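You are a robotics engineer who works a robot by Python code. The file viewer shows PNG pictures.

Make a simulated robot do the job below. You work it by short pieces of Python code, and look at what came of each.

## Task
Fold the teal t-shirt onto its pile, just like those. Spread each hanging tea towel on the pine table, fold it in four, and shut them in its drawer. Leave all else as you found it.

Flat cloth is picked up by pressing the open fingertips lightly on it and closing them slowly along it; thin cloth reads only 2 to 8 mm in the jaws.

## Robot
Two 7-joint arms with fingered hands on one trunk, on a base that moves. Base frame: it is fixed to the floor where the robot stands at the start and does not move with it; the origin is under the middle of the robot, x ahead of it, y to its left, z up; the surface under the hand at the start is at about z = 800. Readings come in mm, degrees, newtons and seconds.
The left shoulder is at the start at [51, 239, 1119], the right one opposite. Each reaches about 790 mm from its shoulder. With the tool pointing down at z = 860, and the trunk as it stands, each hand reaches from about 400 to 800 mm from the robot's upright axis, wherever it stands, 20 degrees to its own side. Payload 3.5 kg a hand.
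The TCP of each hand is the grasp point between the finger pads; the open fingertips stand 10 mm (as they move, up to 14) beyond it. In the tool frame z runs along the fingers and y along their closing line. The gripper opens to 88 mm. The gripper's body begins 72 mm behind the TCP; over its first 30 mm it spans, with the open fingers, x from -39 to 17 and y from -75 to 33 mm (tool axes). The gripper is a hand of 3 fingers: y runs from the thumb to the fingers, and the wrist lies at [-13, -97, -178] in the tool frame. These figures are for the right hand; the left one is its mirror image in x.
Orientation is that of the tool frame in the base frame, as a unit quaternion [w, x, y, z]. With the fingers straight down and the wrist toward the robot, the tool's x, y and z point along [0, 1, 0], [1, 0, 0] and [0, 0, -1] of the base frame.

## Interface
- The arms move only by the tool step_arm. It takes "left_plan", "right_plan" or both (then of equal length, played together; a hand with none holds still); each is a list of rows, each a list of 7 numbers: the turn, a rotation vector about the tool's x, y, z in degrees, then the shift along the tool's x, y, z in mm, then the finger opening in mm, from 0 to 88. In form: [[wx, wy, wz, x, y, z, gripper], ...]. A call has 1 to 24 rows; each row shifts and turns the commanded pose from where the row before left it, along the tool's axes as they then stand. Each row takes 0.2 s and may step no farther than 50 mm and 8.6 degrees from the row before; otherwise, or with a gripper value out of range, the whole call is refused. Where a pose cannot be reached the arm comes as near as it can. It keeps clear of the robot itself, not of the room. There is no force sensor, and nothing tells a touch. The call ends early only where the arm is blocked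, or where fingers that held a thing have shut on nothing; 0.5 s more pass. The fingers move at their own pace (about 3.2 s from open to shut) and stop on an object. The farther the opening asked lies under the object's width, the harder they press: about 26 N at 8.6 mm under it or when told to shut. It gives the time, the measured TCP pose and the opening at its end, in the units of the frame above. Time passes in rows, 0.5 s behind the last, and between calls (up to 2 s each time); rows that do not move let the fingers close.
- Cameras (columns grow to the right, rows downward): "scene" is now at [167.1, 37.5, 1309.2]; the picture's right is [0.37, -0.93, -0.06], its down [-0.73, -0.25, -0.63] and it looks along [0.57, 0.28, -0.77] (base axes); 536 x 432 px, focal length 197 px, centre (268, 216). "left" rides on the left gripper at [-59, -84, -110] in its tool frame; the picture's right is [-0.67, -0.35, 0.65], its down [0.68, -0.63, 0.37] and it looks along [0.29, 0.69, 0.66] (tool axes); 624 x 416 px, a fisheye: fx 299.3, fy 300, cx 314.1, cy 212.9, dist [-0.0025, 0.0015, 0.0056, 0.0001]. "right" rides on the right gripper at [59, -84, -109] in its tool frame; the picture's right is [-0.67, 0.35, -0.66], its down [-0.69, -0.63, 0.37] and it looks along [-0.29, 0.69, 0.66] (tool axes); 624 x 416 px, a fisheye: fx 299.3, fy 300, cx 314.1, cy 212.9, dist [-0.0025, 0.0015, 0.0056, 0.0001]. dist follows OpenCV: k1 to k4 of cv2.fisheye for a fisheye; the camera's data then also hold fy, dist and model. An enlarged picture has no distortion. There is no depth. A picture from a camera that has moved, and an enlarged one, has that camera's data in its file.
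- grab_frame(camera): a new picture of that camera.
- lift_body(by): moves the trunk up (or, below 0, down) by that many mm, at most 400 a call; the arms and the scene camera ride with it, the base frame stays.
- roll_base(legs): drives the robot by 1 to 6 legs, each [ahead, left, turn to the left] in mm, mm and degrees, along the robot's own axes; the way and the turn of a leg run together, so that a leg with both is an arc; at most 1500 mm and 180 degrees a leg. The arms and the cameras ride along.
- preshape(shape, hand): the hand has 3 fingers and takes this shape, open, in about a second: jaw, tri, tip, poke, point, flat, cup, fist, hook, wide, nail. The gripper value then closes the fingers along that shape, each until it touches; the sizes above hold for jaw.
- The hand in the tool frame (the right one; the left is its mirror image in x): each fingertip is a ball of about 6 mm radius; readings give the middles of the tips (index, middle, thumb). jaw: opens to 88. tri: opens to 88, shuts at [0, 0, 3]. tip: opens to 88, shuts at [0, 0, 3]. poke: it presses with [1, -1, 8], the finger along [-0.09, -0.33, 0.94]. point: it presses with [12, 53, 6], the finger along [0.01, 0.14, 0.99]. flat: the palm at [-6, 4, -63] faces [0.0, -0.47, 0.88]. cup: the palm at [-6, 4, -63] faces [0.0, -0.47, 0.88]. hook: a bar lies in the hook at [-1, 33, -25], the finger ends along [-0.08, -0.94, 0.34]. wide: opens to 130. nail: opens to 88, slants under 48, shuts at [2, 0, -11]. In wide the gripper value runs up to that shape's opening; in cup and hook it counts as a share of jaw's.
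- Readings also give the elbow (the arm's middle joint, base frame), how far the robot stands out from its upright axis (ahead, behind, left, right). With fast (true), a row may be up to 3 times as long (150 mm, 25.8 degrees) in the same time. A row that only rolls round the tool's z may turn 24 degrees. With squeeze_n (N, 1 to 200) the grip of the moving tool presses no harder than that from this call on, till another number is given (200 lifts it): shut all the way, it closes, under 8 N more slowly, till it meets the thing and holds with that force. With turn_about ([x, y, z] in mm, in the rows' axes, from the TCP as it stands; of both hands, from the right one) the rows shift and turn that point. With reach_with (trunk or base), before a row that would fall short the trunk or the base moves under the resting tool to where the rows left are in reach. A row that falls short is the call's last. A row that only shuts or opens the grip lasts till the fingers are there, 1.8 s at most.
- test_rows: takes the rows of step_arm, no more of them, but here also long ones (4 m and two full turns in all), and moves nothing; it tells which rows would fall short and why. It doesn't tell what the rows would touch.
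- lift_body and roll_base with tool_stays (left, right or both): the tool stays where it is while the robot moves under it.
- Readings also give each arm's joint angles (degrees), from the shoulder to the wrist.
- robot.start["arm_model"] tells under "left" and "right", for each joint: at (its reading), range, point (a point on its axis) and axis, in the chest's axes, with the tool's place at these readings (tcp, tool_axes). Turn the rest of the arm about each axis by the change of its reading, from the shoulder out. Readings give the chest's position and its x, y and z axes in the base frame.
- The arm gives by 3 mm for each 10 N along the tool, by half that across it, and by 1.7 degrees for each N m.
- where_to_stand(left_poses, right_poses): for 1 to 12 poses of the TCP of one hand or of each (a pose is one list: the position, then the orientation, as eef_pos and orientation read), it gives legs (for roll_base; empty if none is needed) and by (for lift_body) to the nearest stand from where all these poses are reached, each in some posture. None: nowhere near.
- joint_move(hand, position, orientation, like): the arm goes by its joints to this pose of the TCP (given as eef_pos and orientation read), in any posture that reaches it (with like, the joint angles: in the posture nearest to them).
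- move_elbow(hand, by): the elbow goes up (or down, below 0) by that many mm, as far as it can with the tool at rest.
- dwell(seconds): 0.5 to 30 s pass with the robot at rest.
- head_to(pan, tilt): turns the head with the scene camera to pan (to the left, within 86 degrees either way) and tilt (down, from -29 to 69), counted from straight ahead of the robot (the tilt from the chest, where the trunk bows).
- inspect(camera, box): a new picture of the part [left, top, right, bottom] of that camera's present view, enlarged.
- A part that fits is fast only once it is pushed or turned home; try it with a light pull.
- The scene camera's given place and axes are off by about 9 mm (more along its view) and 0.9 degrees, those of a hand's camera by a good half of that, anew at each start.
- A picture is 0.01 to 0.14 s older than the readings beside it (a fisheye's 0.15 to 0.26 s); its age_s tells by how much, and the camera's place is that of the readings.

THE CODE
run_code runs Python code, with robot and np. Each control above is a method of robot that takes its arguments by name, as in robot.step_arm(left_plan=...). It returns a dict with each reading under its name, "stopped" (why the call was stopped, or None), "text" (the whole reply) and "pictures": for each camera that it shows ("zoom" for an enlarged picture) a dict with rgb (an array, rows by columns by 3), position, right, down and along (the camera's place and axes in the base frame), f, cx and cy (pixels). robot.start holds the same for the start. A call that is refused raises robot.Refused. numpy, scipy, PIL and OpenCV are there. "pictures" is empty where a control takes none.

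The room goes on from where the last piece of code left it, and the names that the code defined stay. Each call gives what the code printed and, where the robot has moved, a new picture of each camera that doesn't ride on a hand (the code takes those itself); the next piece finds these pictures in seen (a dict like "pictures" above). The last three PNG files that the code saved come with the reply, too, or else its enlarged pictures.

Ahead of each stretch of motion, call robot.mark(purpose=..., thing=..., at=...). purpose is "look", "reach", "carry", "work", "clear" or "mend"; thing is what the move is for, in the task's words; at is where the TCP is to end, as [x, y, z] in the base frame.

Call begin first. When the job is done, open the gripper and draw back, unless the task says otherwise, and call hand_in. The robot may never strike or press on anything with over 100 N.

Request:
begin()

```text
The code runs in /workdir/runs/start0.
t: 0.0
left_eef_pos: [344.8, 442.3, 959.8]
left_orientation: [0.0, 0.708, 0.706, 0.0]
left_opening: 87.6
left_shape: jaw
left_fingertips: [[-5.5, 48.5, 1.1], [8.7, 49.9, 3.8], [-0.3, -50.4, 1.3]]
left_joint angles: [-34.6, 73.5, 51.6, 132.5, 98.5, -79.1, 45.5]
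left_elbow: [-26.0, 530.0, 1084.0]
right_eef_pos: [404.6, 7.4, 954.6]
right_orientation: [0.0, 0.706, 0.708, -0.001]
right_opening: 87.6
right_shape: jaw
right_fingertips: [[4.8, 49.5, 2.4], [-8.3, 49.5, 3.2], [-0.2, -50.6, 1.0]]
right_joint angles: [123.5, 37.0, -98.3, 126.5, -140.1, 91.5, -85.9]
right_elbow: [356.0, -256.0, 1268.0]
trunk travel left (down, up): [-198.0, 256.0]
robot x, y, heading: [3.4, 0.3, 0.1]
stands out: [470.0, 230.0, 590.0, 330.0]
chest position: [24.8, 1.8, 1119.9]
chest axes: [[0.9845, -0.0003, -0.1753], [0.0, 1.0, -0.0016], [0.1753, 0.0016, 0.9845]]
head pan, tilt: [22.2, 41.2]
at 0 s; pictures: scene
```

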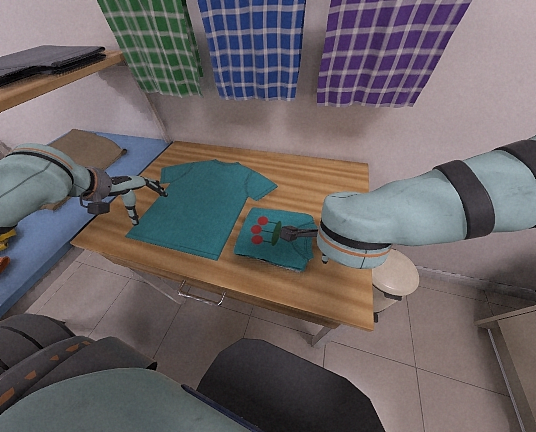

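```python
import json, os
print(robot.start.keys())
print(robot.start["text"])
print(json.dumps(robot.start["arm_model"], default=str))
p=robot.start["pictures"]
for k,v in p.items(): print(k,{a:b for a,b in v.items() if a!='rgb'})
print([m for m in dir(robot) if not m.startswith('_')])
r=robot.inspect(camera="scene", box=[100,130,380,350])
print(r.keys(), r["text"]); 
for k,v in r["pictures"].items(): print(k,v['rgb'].shape,{a:b for a,b in v.items() if a!='rgb'})
r=robot.inspect(camera="scene", box=[80,0,480,150])
r=robot.inspect(camera="scene", box=[220,190,340,290])
```

```text
dict_keys(['stopped', 'text', 't', 'left_eef_pos', 'left_orientation', 'left_opening', 'left_shape', 'left_fingertips', 'left_joint angles', 'left_elbow', 'right_eef_pos', 'right_orientation', 'right_opening', 'right_shape', 'right_fingertips', 'right_joint angles', 'right_elbow', 'trunk travel left (down, up)', 'robot x, y, heading', 'stands out', 'chest position', 'chest axes', 'head pan, tilt', 'pictures', 'arm_model'])
t: 0.0
left_eef_pos: [344.8, 442.3, 959.8]
left_orientation: [0.0, 0.708, 0.706, 0.0]
left_opening: 87.6
left_shape: jaw
left_fingertips: [[-5.5, 48.5, 1.1], [8.7, 49.9, 3.8], [-0.3, -50.4, 1.3]]
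left_joint angles: [-34.6, 73.5, 51.6, 132.5, 98.5, -79.1, 45.5]
left_elbow: [-26.0, 530.0, 1084.0]
right_eef_pos: [404.6, 7.4, 954.6]
right_orientation: [0.0, 0.706, 0.708, -0.001]
right_opening: 87.6
right_shape: jaw
right_fingertips: [[4.8, 49.5, 2.4], [-8.3, 49.5, 3.2], [-0.2, -50.6, 1.0]]
right_joint angles: [123.5, 37.0, -98.3, 126.5, -140.1, 91.5, -85.9]
right_elbow: [356.0, -256.0, 1268.0]
trunk travel left (down, up): [-198.0, 256.0]
robot x, y, heading: [3.4, 0.3, 0.1]
stands out: [470.0, 230.0, 590.0, 330.0]
chest position: [24.8, 1.8, 1119.9]
chest axes: [[0.9845, -0.0003, -0.1753], [0.0, 1.0, -0.0016], [0.1753, 0.0016, 0.9845]]
head pan, tilt: [22.2, 41.2]
{"left": {"at": [-34.63, 73.5, 51.58, 132.46, 98.5, -79.1, 45.49], "range": [[-66.0, 170.0], [-23.0, 147.0], [-147.0, 147.0], [2.0, 144.0], [-164.0, 164.0], [-164.0, 164.0], [-172.0, 172.0]], "point": [[37.2, 171.2, 1.1], [25.9, 237.5, 4.6], [-2.6, 321.5, -12.5], [-43.6, 528.0, -43.6], [45.8, 521.8, -9.3], [213.5, 451.5, 59.4], [253.9, 451.6, 22.0]], "axis": [[0.0009, -0.9549, -0.2971], [0.824, 0.1691, -0.5408], [0.3151, -0.93, 0.1894], [0.3529, -0.0704, -0.933], [-0.8627, 0.3616, -0.3536], [-0.7869, -0.6063, -0.1147], [-0.7336, -0.0015, 0.6796]], "slides": [false, false, false, false, false, false, false], "tcp": [340.3, 439.1, -98.5], "tool_axes": [[0.0005, 1.0, 0.0026], [0.9842, -0.0009, 0.1769], [0.1769, 0.0025, -0.9842]]}, "right": {"at": [123.47, 36.97, -98.34, 126.53, -140.05, 91.54, -85.86], "range": [[-66.0, 170.0], [-23.0, 147.0], [-147.0, 147.0], [2.0, 144.0], [-164.0, 164.0], [-164.0, 164.0], [-172.0, 172.0]], "point": [[37.3, -174.8, 0.6], [53.9, -233.1, 30.0], [124.7, -248.6, 84.0], [300.3, -258.3, 203.8], [308.4, -170.6, 165.9], [273.9, -8.9, 63.7], [314.2, -8.7, 26.2]], "axis": [[-0.0004, -0.9558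, 0.294], [0.5534, -0.2451, -0.7961], [0.7836, -0.1708, 0.5973], [-0.5066, 0.3809, 0.7735], [-0.1775, 0.8319, -0.5258], [-0.2216, -0.0612, -0.9732], [0.7324, 0.0024, -0.6809]], "slides": [false, false, false, false, false, false, false], "tcp": [400.4, 4.3, -94.4], "tool_axes": [[-0.0017, 1.0, 0.0017], [0.9845, 0.0013, 0.1752], [0.1752, 0.002, -0.9845]]}}
scene {'position': array([ 167.1,   37.5, 1309.2]), 'right': array([ 0.3715, -0.9262, -0.0647]), 'down': array([-0.7323, -0.2496, -0.6336]), 'along': array([ 0.5707,  0.2828, -0.771 ]), 'f': 197.0, 'cx': 268.0, 'cy': 216.0, 'age_s': 0.055}
right {'position': array([ 321.3,   66. , 1063.1]), 'right': array([ 0.3515, -0.6672,  0.6568]), 'down': array([-0.6275, -0.6885, -0.3635]), 'along': array([ 0.6947, -0.2843, -0.6606]), 'f': 299.3, 'cx': 314.1, 'cy': 212.9, 'fy': 300.0, 'dist': array([-0.0025,  0.0015,  0.0056,  0.0001]), 'model': 'fisheye', 'age_s': 0.21}
left {'position': array([ 261.4,  384.3, 1069.4]), 'right': array([-0.3475, -0.6714, -0.6545]), 'down': array([-0.63  ,  0.6843, -0.3674]), 'along': array([ 0.6946,  0.2847, -0.6607]), 'f': 299.3, 'cx': 314.1, 'cy': 212.9, 'fy': 300.0, 'dist': array([-0.0025,  0.0015,  0.0056,  0.0001]), 'model': 'fisheye', 'age_s': 0.181}
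['Refused', 'start']
dict_keys(['stopped', 'text', '1.91 times; it has an f, cx and cy of its own', 'pictures']) 1.91 times; it has an f, cx and cy of its own
zoom (432, 536, 3) {'position': array([ 167.1,   37.5, 1309.2]), 'right': array([ 0.3715, -0.9262, -0.0647]), 'down': array([-0.7323, -0.2496, -0.6336]), 'along': array([ 0.5707,  0.2828, -0.771 ]), 'f': 377.1, 'cx': 321.6, 'cy': 170.1, 'age_s': 0.055}
at 0 s; pictures: 002_zoom.png, 003_zoom.png, 004_zoom.png
```

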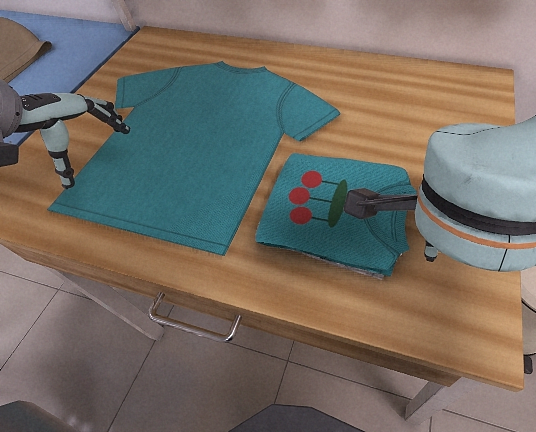

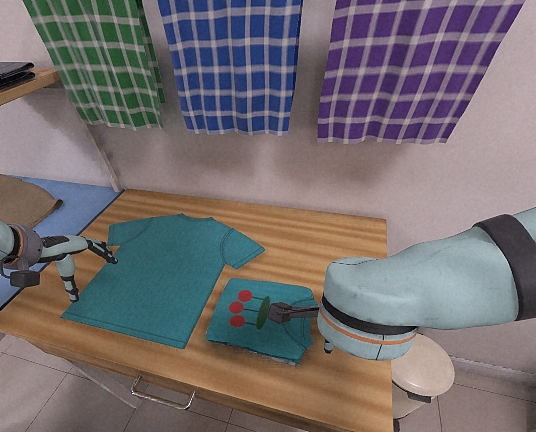

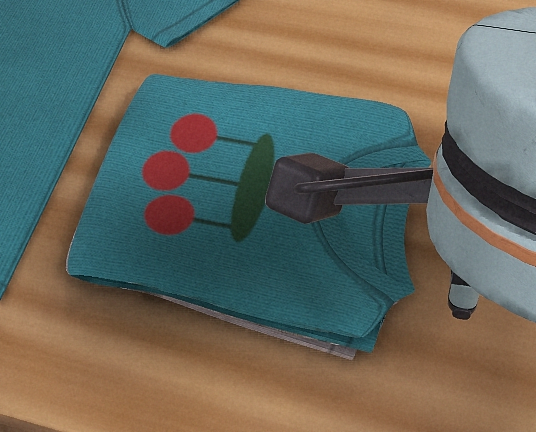

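```python
from PIL import Image
import cv2
def save(p,name,scale=1):
    im=Image.fromarray(p['rgb'])
    if scale!=1: im=im.resize((int(im.width*scale),int(im.height*scale)),Image.LANCZOS)
    im.save(name)
L0=robot.grab_frame(camera="left")["pictures"]["left"]
R0=robot.grab_frame(camera="right")["pictures"]["right"]
S0=robot.grab_frame(camera="scene")["pictures"]["scene"]
save(L0,"l.png",2);save(R0,"r.png",2);save(S0,"s.png",2)
```

```text
at 0 s; pictures: l.png, r.png, s.png
```

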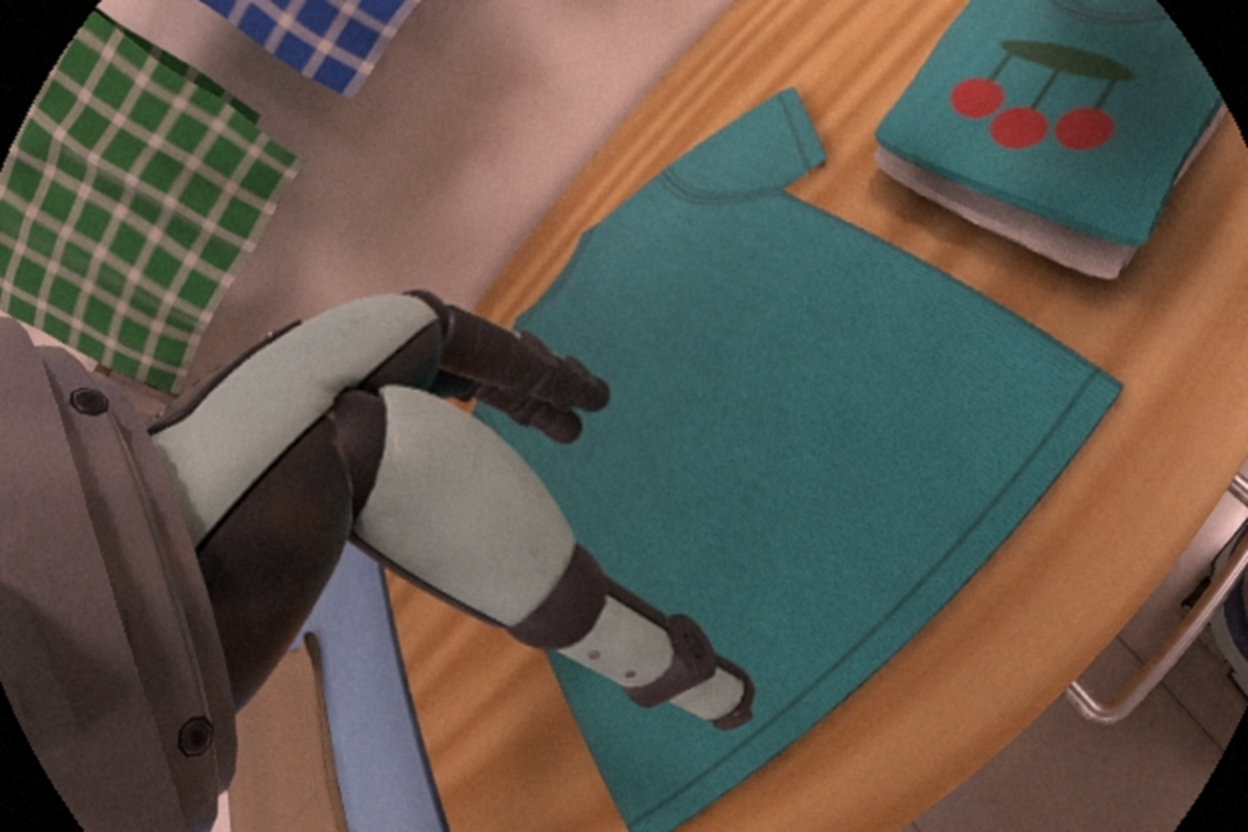

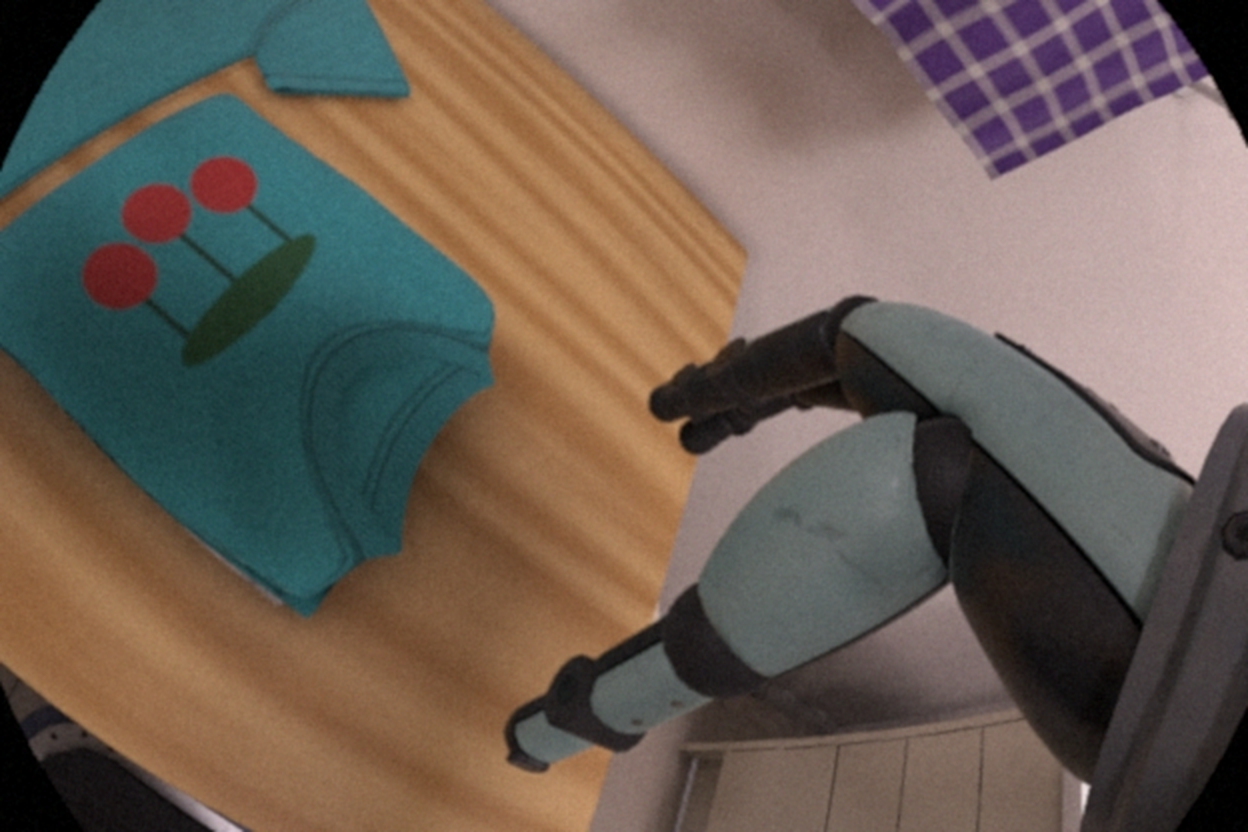

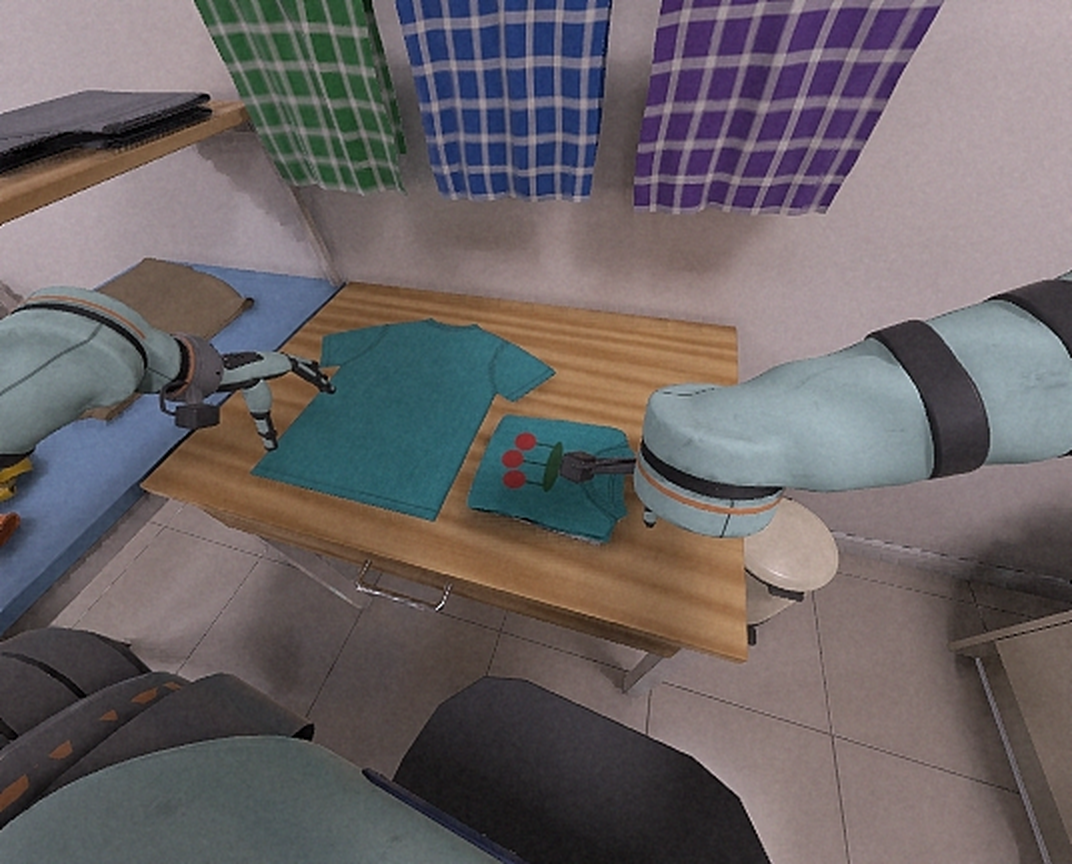

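```python
from scipy.spatial.transform import Rotation as Rot
def ray(p,u,v):
    if p.get('model')=='fisheye':
        K=np.array([[p['f'],0,p['cx']],[0,p['fy'],p['cy']],[0,0,1]])
        x=(u-p['cx'])/p['f']; y=(v-p['cy'])/p['fy']; td=np.hypot(x,y); th=td
        k=p['dist']
        for _ in range(10): th=td/(1+k[0]*th**2+k[1]*th**4+k[2]*th**6+k[3]*th**8)
        s=np.sin(th)/max(td,1e-9); d=np.array([x*s,y*s,np.cos(th)])
    else:
        d=np.array([(u-p['cx'])/p['f'],(v-p['cy'])/p.get('fy',p['f']),1.])
    w=d[0]*np.array(p['right'])+d[1]*np.array(p['down'])+d[2]*np.array(p['along'])
    return np.array(p['position'],float),w/np.linalg.norm(w)
def onz(p,u,v,z=800):
    o,d=ray(p,u,v); return o+d*(z-o[2])/d[2]
def onx(p,u,v,x):
    o,d=ray(p,u,v); return o+d*(x-o[0])/d[0]
def proj(p,P):
    P=np.asarray(P,float)-np.array(p['position'])
    x=P@np.array(p['right']);y=P@np.array(p['down']);z=P@np.array(p['along'])
    if p.get('model')=='fisheye':
        r=np.hypot(x,y); th=np.arctan2(r,z); k=p['dist']
        td=th*(1+k[0]*th**2+k[1]*th**4+k[2]*th**6+k[3]*th**8)
        s=td/np.maximum(r,1e-9)
        return np.stack([p['cx']+p['f']*x*s,p['cy']+p['fy']*y*s],-1)
    z=np.where(z>1,z,np.nan)
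    return np.stack([p['cx']+p['f']*x/z,p['cy']+p.get('fy',p['f'])*y/z],-1)
def tri(*obs):
    A=np.zeros((3,3));b=np.zeros(3);rs=[]
    for p,u,v in obs:
        o,d=ray(p,u,v);M=np.eye(3)-np.outer(d,d);A+=M;b+=M@o;rs.append((o,M))
    X=np.linalg.solve(A,b)
    return X.round(1),[round(float(np.linalg.norm(M@(X-o))),1) for o,M in rs]
def top(p,name=None,z=800,xr=(250,900),yr=(-200,850),s=1.2,grid=50):
    xs=np.arange(xr[1],xr[0],-1/s);ys=np.arange(yr[1],yr[0],-1/s)
    X,Y=np.meshgrid(xs,ys,indexing='ij')
    uv=np.nan_to_num(proj(p,np.stack([X,Y,np.full_like(X,z)],-1)),nan=-10).astype(np.float32)
    im=cv2.remap(p['rgb'],uv[...,0],uv[...,1],cv2.INTER_CUBIC)
    if grid:
        ov=im.copy()
        for x in range(int(np.ceil(xr[0]/grid)*grid),xr[1],grid):
            r=int(round((xr[1]-x)*s));cv2.line(ov,(0,r),(im.shape[1],r),(255,255,255),1)
        for y in range(int(np.ceil(yr[0]/grid)*grid),yr[1],grid):
            c=int(round((yr[1]-y)*s));cv2.line(ov,(c,0),(c,im.shape[0]),(255,255,255),1)
        im=cv2.addWeighted(ov,0.3,im,0.7,0)
        for x in range(int(np.ceil(xr[0]/grid)*grid),xr[1],grid):
            r=int(round((xr[1]-x)*s));cv2.putText(im,str(x),(2,r-2),0,0.4,(255,255,0),1)
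        for y in range(int(np.ceil(yr[0]/grid)*grid),yr[1],grid):
            c=int(round((yr[1]-y)*s));cv2.putText(im,str(y),(c+2,12),0,0.4,(255,255,0),1)
    if name: Image.fromarray(im).save(name)
    return im
def zoom(box,cam="scene"):
    return robot.inspect(camera=cam,box=[int(b) for b in box])["pictures"]["zoom"]
Z0=zoom([100,130,380,350])
print('sleeve corner far',tri((L0,793/2,88/2),(R0,410/2,96/2),(Z0,341,113)))
print('sleeve corner near',tri((L0,826/2,162/2),(R0,268/2,90/2),(Z0,298,141)))
print('armpit',tri((L0,783/2,189/2),(R0,254/2,57/2),(Z0,283,133)))
print('hem right',tri((L0,1123/2,384/2),(Z0,224,254)))
print('cherry1',tri((L0,977/2,98/2),(R0,224/2,184/2),(Z0,311,180)))
print('cherry2',tri((L0,1018/2,128/2),(R0,156/2,213/2),(Z0,299,196)))
print('cherry3',tri((L0,1084/2,129/2),(R0,120/2,275/2),(Z0,301,215)))
print('table far right',tri((R0,747/2,255/2),(Z0,513,69)))
print('purple corner',tri((R0,993/2,179/2),(S0,634/2,210/2)))
print('blue corner',tri((L0,349/2,96/2),(S0,438/2,198/2)))
print('green corner',tri((L0,298/2,158/2),(S0,403/2,190/2)))
top(S0,'t1.png');top(L0,'t2.png');top(R0,'t3.png')
```

```text
sleeve corner far (array([672.5, 231.9, 809.8]), [2.2, 7.0, 8.5])
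sleeve corner near (array([574.8, 279.5, 811.5]), [1.8, 8.6, 9.5])
armpit (array([585.7, 313.3, 811.7]), [2.2, 9.0, 9.6])
hem right (array([333.1, 290.5, 823.7]), [2.8, 2.8])
cherry1 (array([480.6, 209.7, 843.9]), [1.7, 8.6, 7.7])
cherry2 (array([446.6, 216. , 841.7]), [2.0, 10.0, 8.3])
cherry3 (array([415.1, 198.6, 843. ]), [1.7, 10.5, 9.0])
table far right (array([918.8, -63.8, 805.9]), [7.3, 7.3])
purple corner (array([ 492. ,   55.4, 1119.4]), [70.7, 70.7])
blue corner (array([ 764.2,  466.8, 1057.5]), [5.2, 5.2])
green corner (array([ 763.6,  532.1, 1064.5]), [6.3, 6.3])
at 0 s; pictures: t1.png, t2.png, t3.png
```

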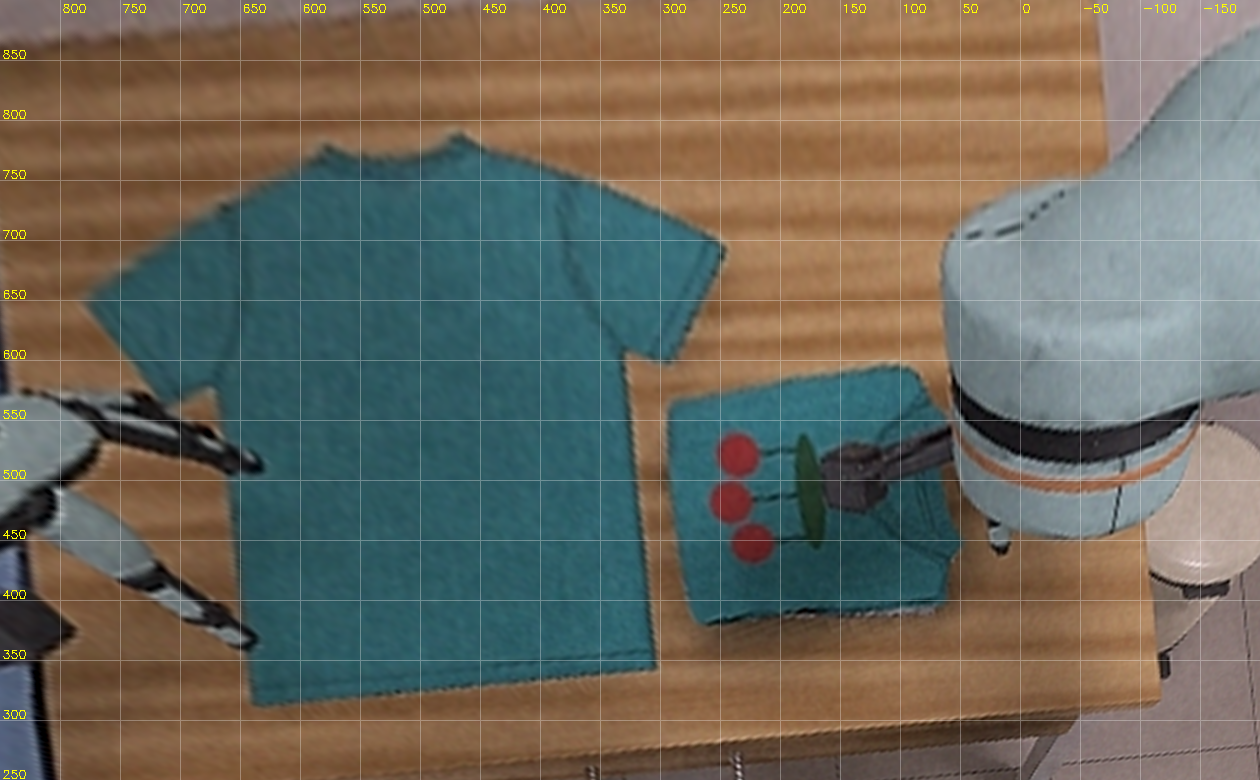

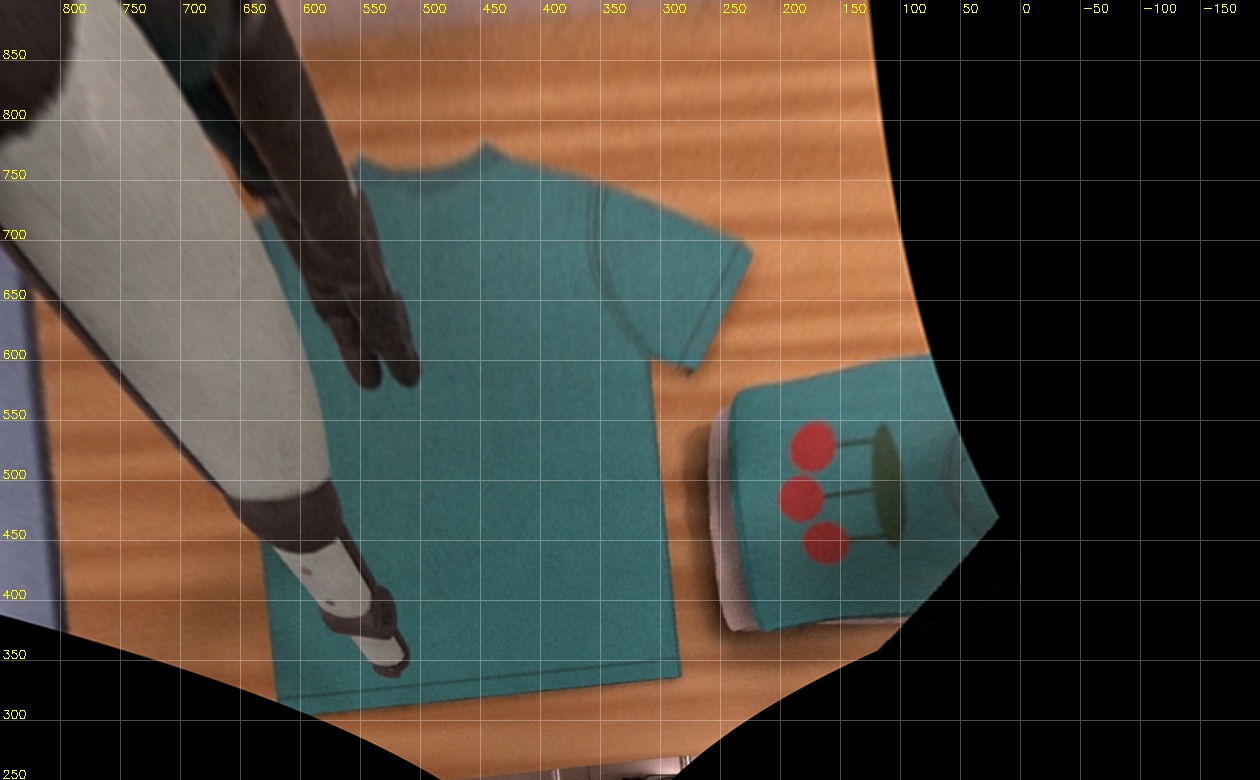

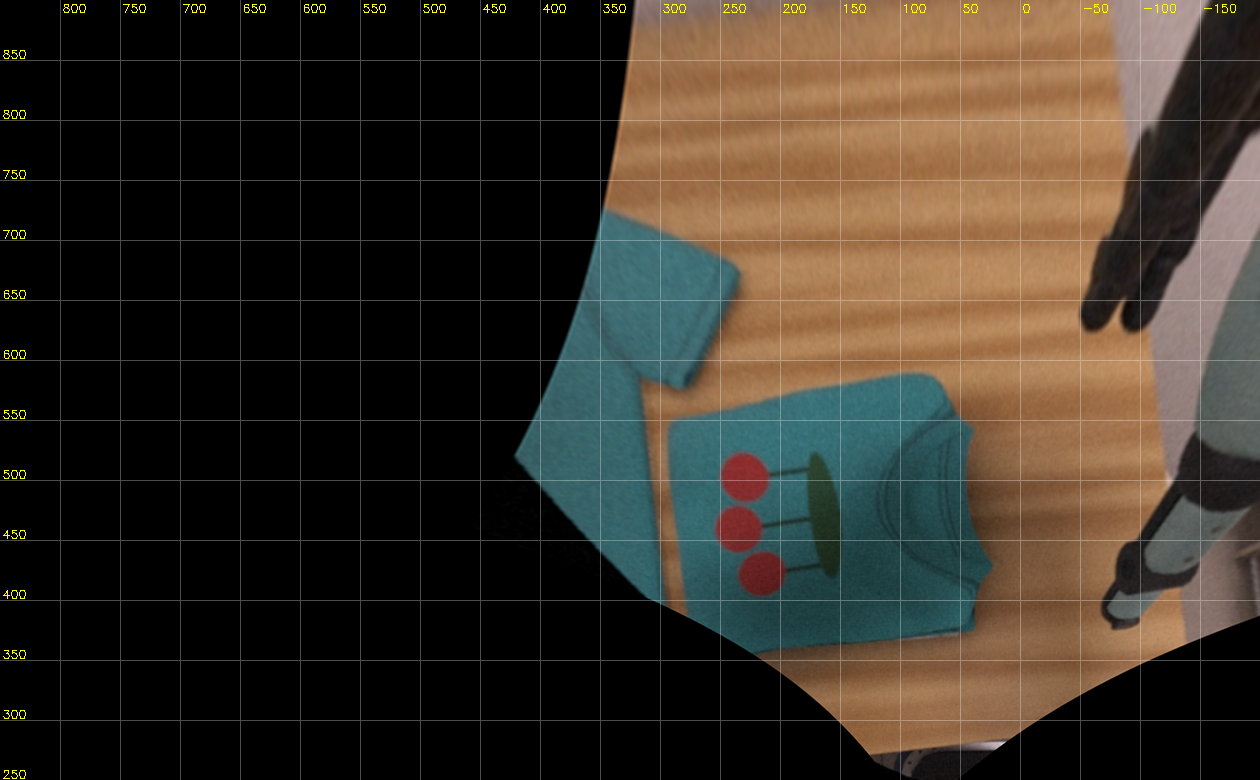

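```python
ZA=zoom([150,140,290,215]); save(ZA,'za.png',2)
robot.mark(purpose="look",thing="hanging tea towels",at=[404.6,7.4,954.6])
r=robot.head_to(pan=35,tilt=0)
print(r['text'])
S1=robot.grab_frame(camera="scene")["pictures"]["scene"]
save(S1,'s.png',2)
```

```text
t: 1.5
left_eef_pos: [344.5, 442.2, 960.0]
left_orientation: [0.0, 0.708, 0.706, -0.001]
left_opening: 87.6
left_shape: jaw
left_fingertips: [[-5.5, 48.5, 1.1], [8.7, 49.9, 3.8], [-0.3, -50.4, 1.3]]
left_joint angles: [-34.7, 73.5, 51.7, 132.5, 98.7, -79.2, 45.5]
left_elbow: [-26.0, 530.0, 1084.0]
right_eef_pos: [404.3, 7.4, 954.7]
right_orientation: [-0.001, 0.706, 0.708, -0.002]
right_opening: 87.6
right_shape: jaw
right_fingertips: [[4.8, 49.5, 2.4], [-8.3, 49.5, 3.2], [-0.2, -50.6, 1.0]]
right_joint angles: [123.5, 37.0, -98.3, 126.5, -139.9, 91.6, -85.9]
right_elbow: [356.0, -256.0, 1268.0]
trunk travel left (down, up): [-198.0, 256.0]
robot x, y, heading: [3.4, 0.3, 0.1]
stands out: [470.0, 230.0, 590.0, 330.0]
chest position: [24.8, 1.8, 1119.9]
chest axes: [[0.9845, -0.0003, -0.1753], [0.0, 1.0, -0.0017], [0.1753, 0.0016, 0.9845]]
head pan, tilt: [34.9, -0.1]
at 1 s; pictures: scene, za.png, s.png
```

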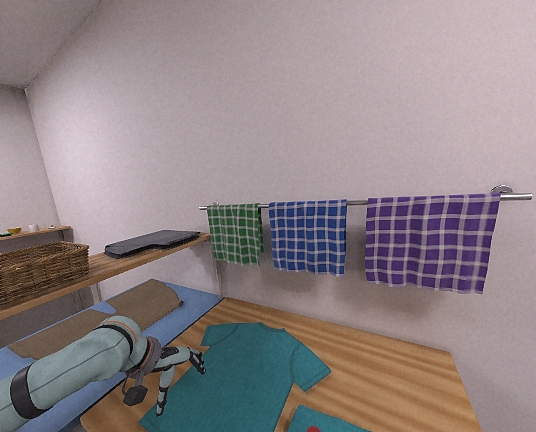

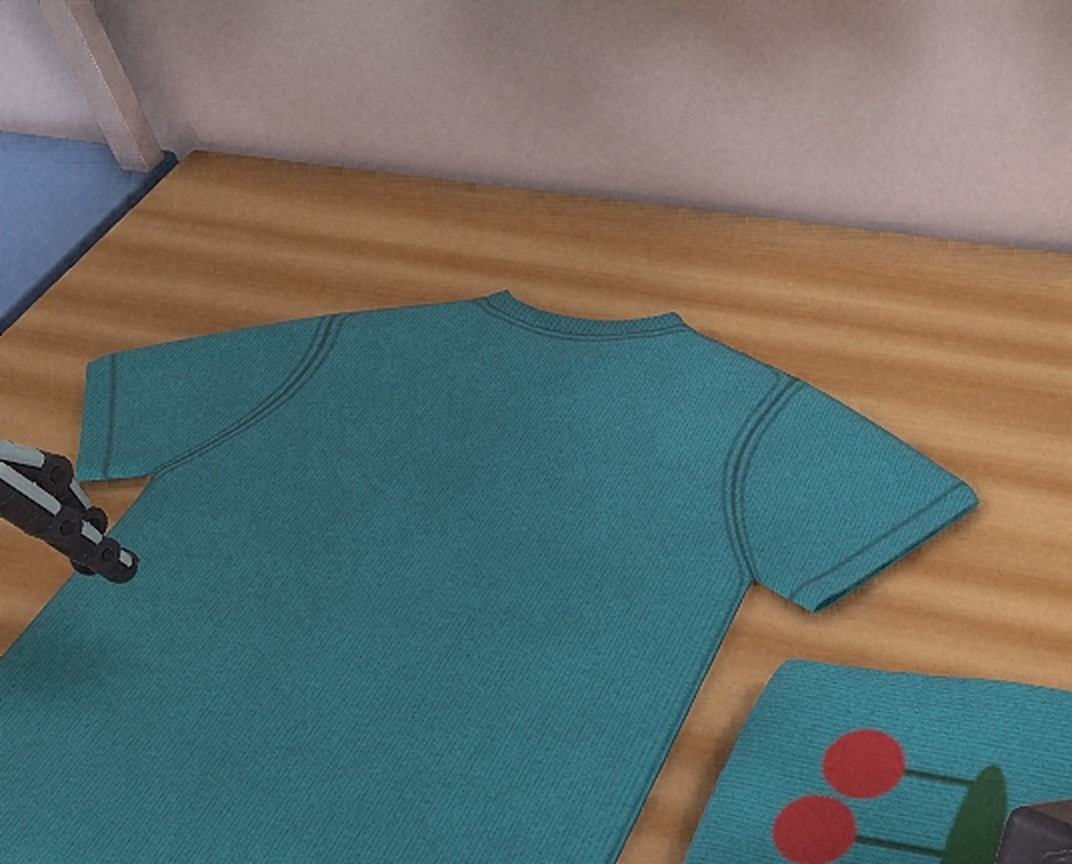

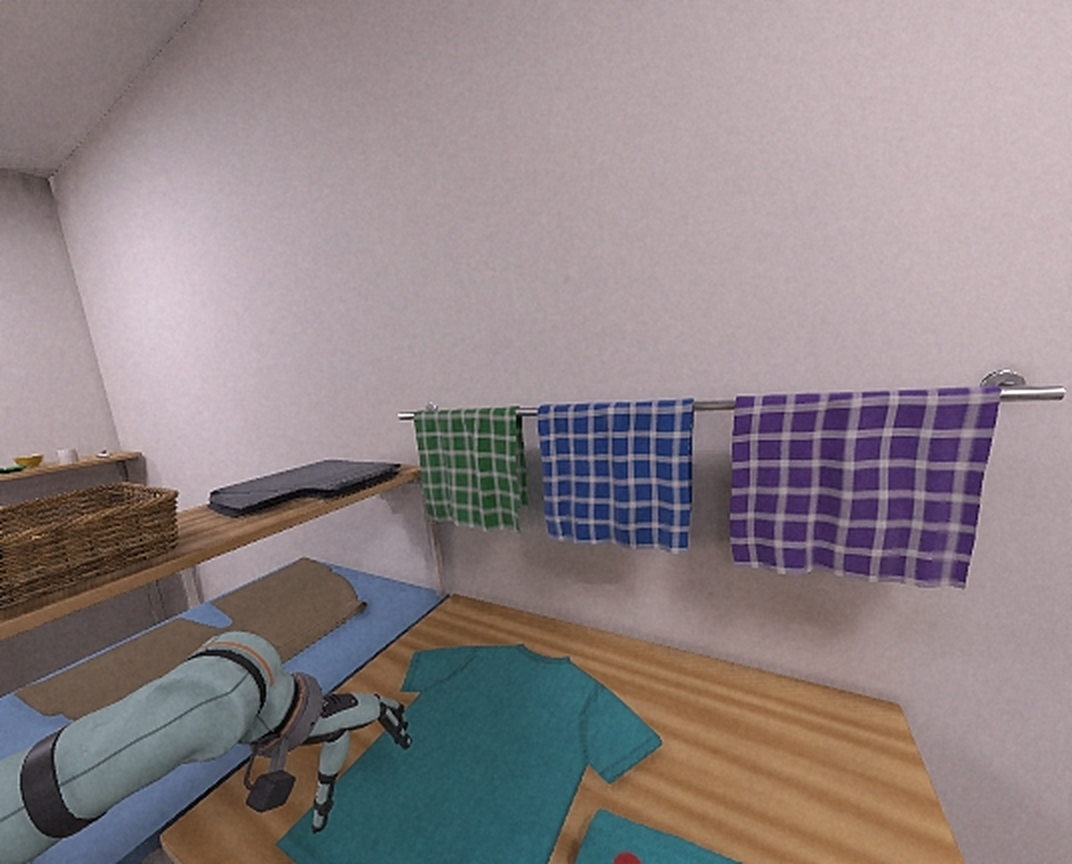

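```python
print({a:b for a,b in S1.items() if a!='rgb'})
ZG=zoom([190,185,290,275]);ZB=zoom([260,185,370,285]);ZP=zoom([350,170,536,310])
save(ZG,'a.png',1.5);save(ZB,'b.png',1.5);save(ZP,'c.png',1.5)
for n,(u,v) in dict(fl=(141,485),fr=(746,660),br=(737,327),bl=(349,282)).items(): print(n,onz(S0,u/2,v/2).round())
for n,(u,v) in dict(br=(902,704),bl=(453,594)).items(): print(n,onz(S1,u/2,v/2).round())
print(tri((R0,993/2,179/2),(S1,966/2,587/2),(S0,827/2,211/2)))
print(tri((R0,993/2,179/2),(S1,733/2,565/2),(S0,634/2,210/2)))
print(tri((L0,349/2,96/2),(S1,548/2,541/2),(S0,438/2,198/2)))
print(tri((L0,298/2,158/2),(S1,519/2,530/2),(S0,403/2,190/2)))
```

```text
{'position': array([ 177.5,   61. , 1382.5]), 'right': array([ 0.5634, -0.8202, -0.099 ]), 'down': array([-1.741e-01, -8.000e-04, -9.847e-01]), 'along': array([ 0.8076,  0.572 , -0.1432]), 'f': 197.0, 'cx': 268.0, 'cy': 216.0, 'age_s': 0.035}
fl [231. 795. 800.]
fr [ 317. -117.  800.]
br [933. -61. 800.]
bl [854. 872. 800.]
br [948. -60. 800.]
bl [860. 884. 800.]
(array([ 827.8, -100.4, 1069.8]), [6.4, 7.6, 4.2])
(array([ 529.6,   75.2, 1140.3]), [106.8, 71.5, 36.1])
(array([ 766.2,  470.2, 1059.8]), [9.0, 7.5, 1.5])
(array([ 768.4,  538.3, 1067.9]), [11.9, 11.0, 1.7])
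at 1 s; pictures: a.png, b.png, c.png
```

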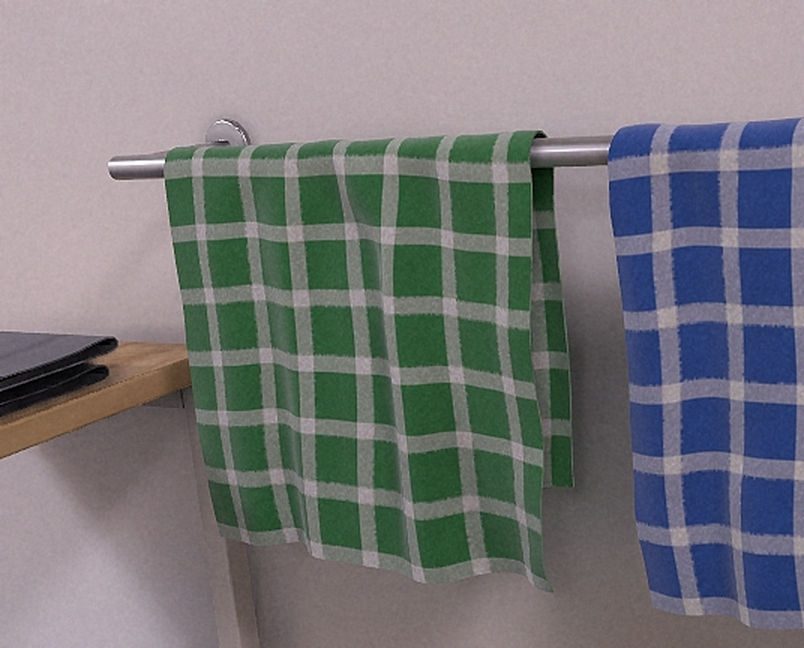

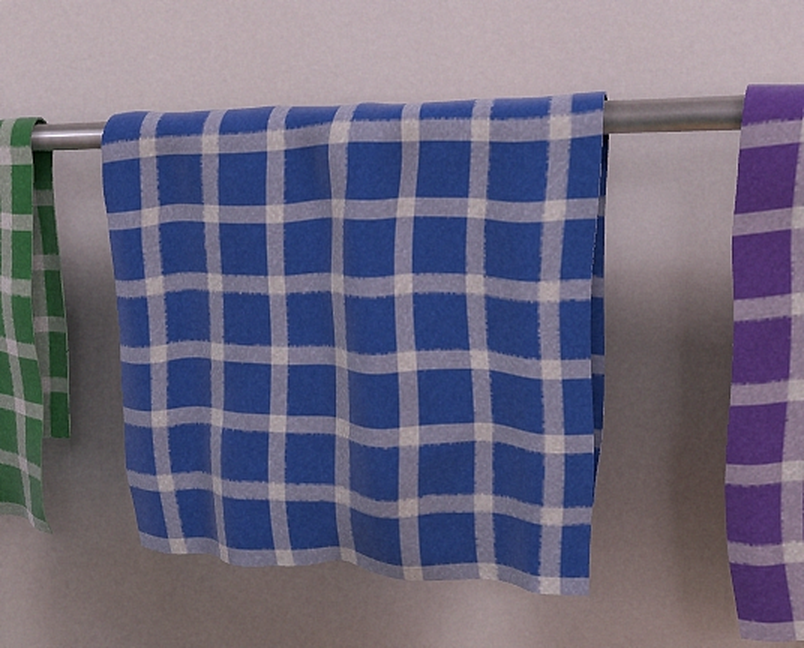

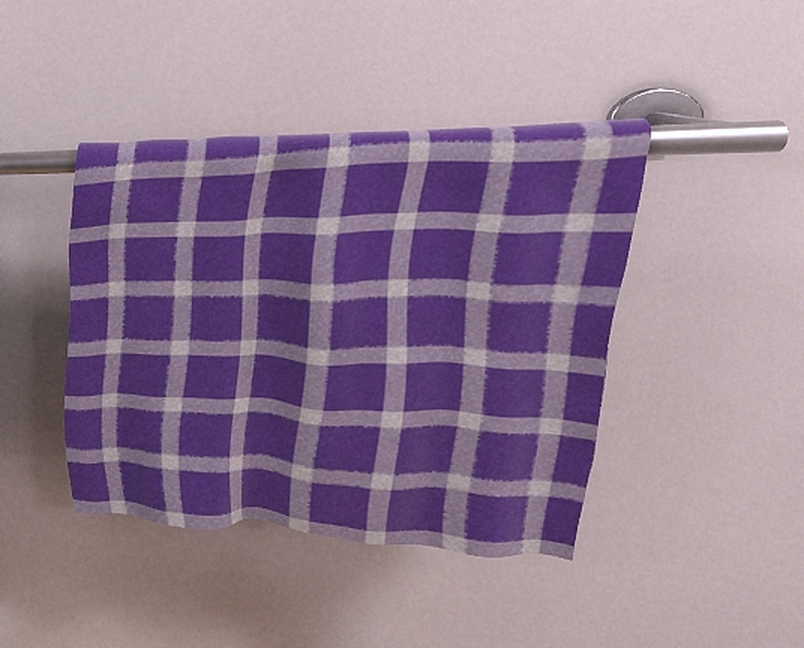

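```python
from scipy.optimize import least_squares
def crop(p,pts,name,half=16,sc=8):
    tiles=[]
    for (u,v) in pts:
        M=np.array([[sc,0,(half-u+0.5)*sc-0.5],[0,sc,(half-v+0.5)*sc-0.5]],float)
        t=cv2.warpAffine(p['rgb'],M,(2*half*sc,2*half*sc),flags=cv2.INTER_CUBIC)
        t=np.clip(255*(t/255.)**0.7,0,255).astype(np.uint8)
        cv2.drawMarker(t,(half*sc,half*sc),(255,255,0),cv2.MARKER_CROSS,12,1)
        cv2.putText(t,"%.1f,%.1f"%(u,v),(3,12),0,0.45,(255,255,0),1)
        tiles.append(t)
    while len(tiles)%5: tiles.append(np.zeros_like(tiles[0]))
    Image.fromarray(np.vstack([np.hstack(tiles[i:i+5]) for i in range(0,len(tiles),5)])).save(name)
h=lambda L:[(a/2,b/2) for a,b in L]
crop(L0,h([(793,88),(826,162),(783,189),(1123,384),(977,98),(1018,128),(1084,129),(583,234),(517,319),(349,96),(298,158),(591,393),(565,427),(735,705),(1002,45)]),'a.png')
crop(R0,h([(410,96),(268,90),(254,57),(224,184),(156,213),(120,275),(747,255),(993,179),(668,403),(697,437),(527,750),(314,237),(186,364),(487,382),(402,552)]),'b.png')
crop(Z0,[(341,113),(298,141),(283,133),(224,254),(311,180),(299,196),(301,215),(513,69),(48,209),(222,61),(264,67),(118,79),(68,183),(125,129),(431,256)],'c.png')
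```

```text
at 1 s; pictures: a.png, b.png, c.png
```

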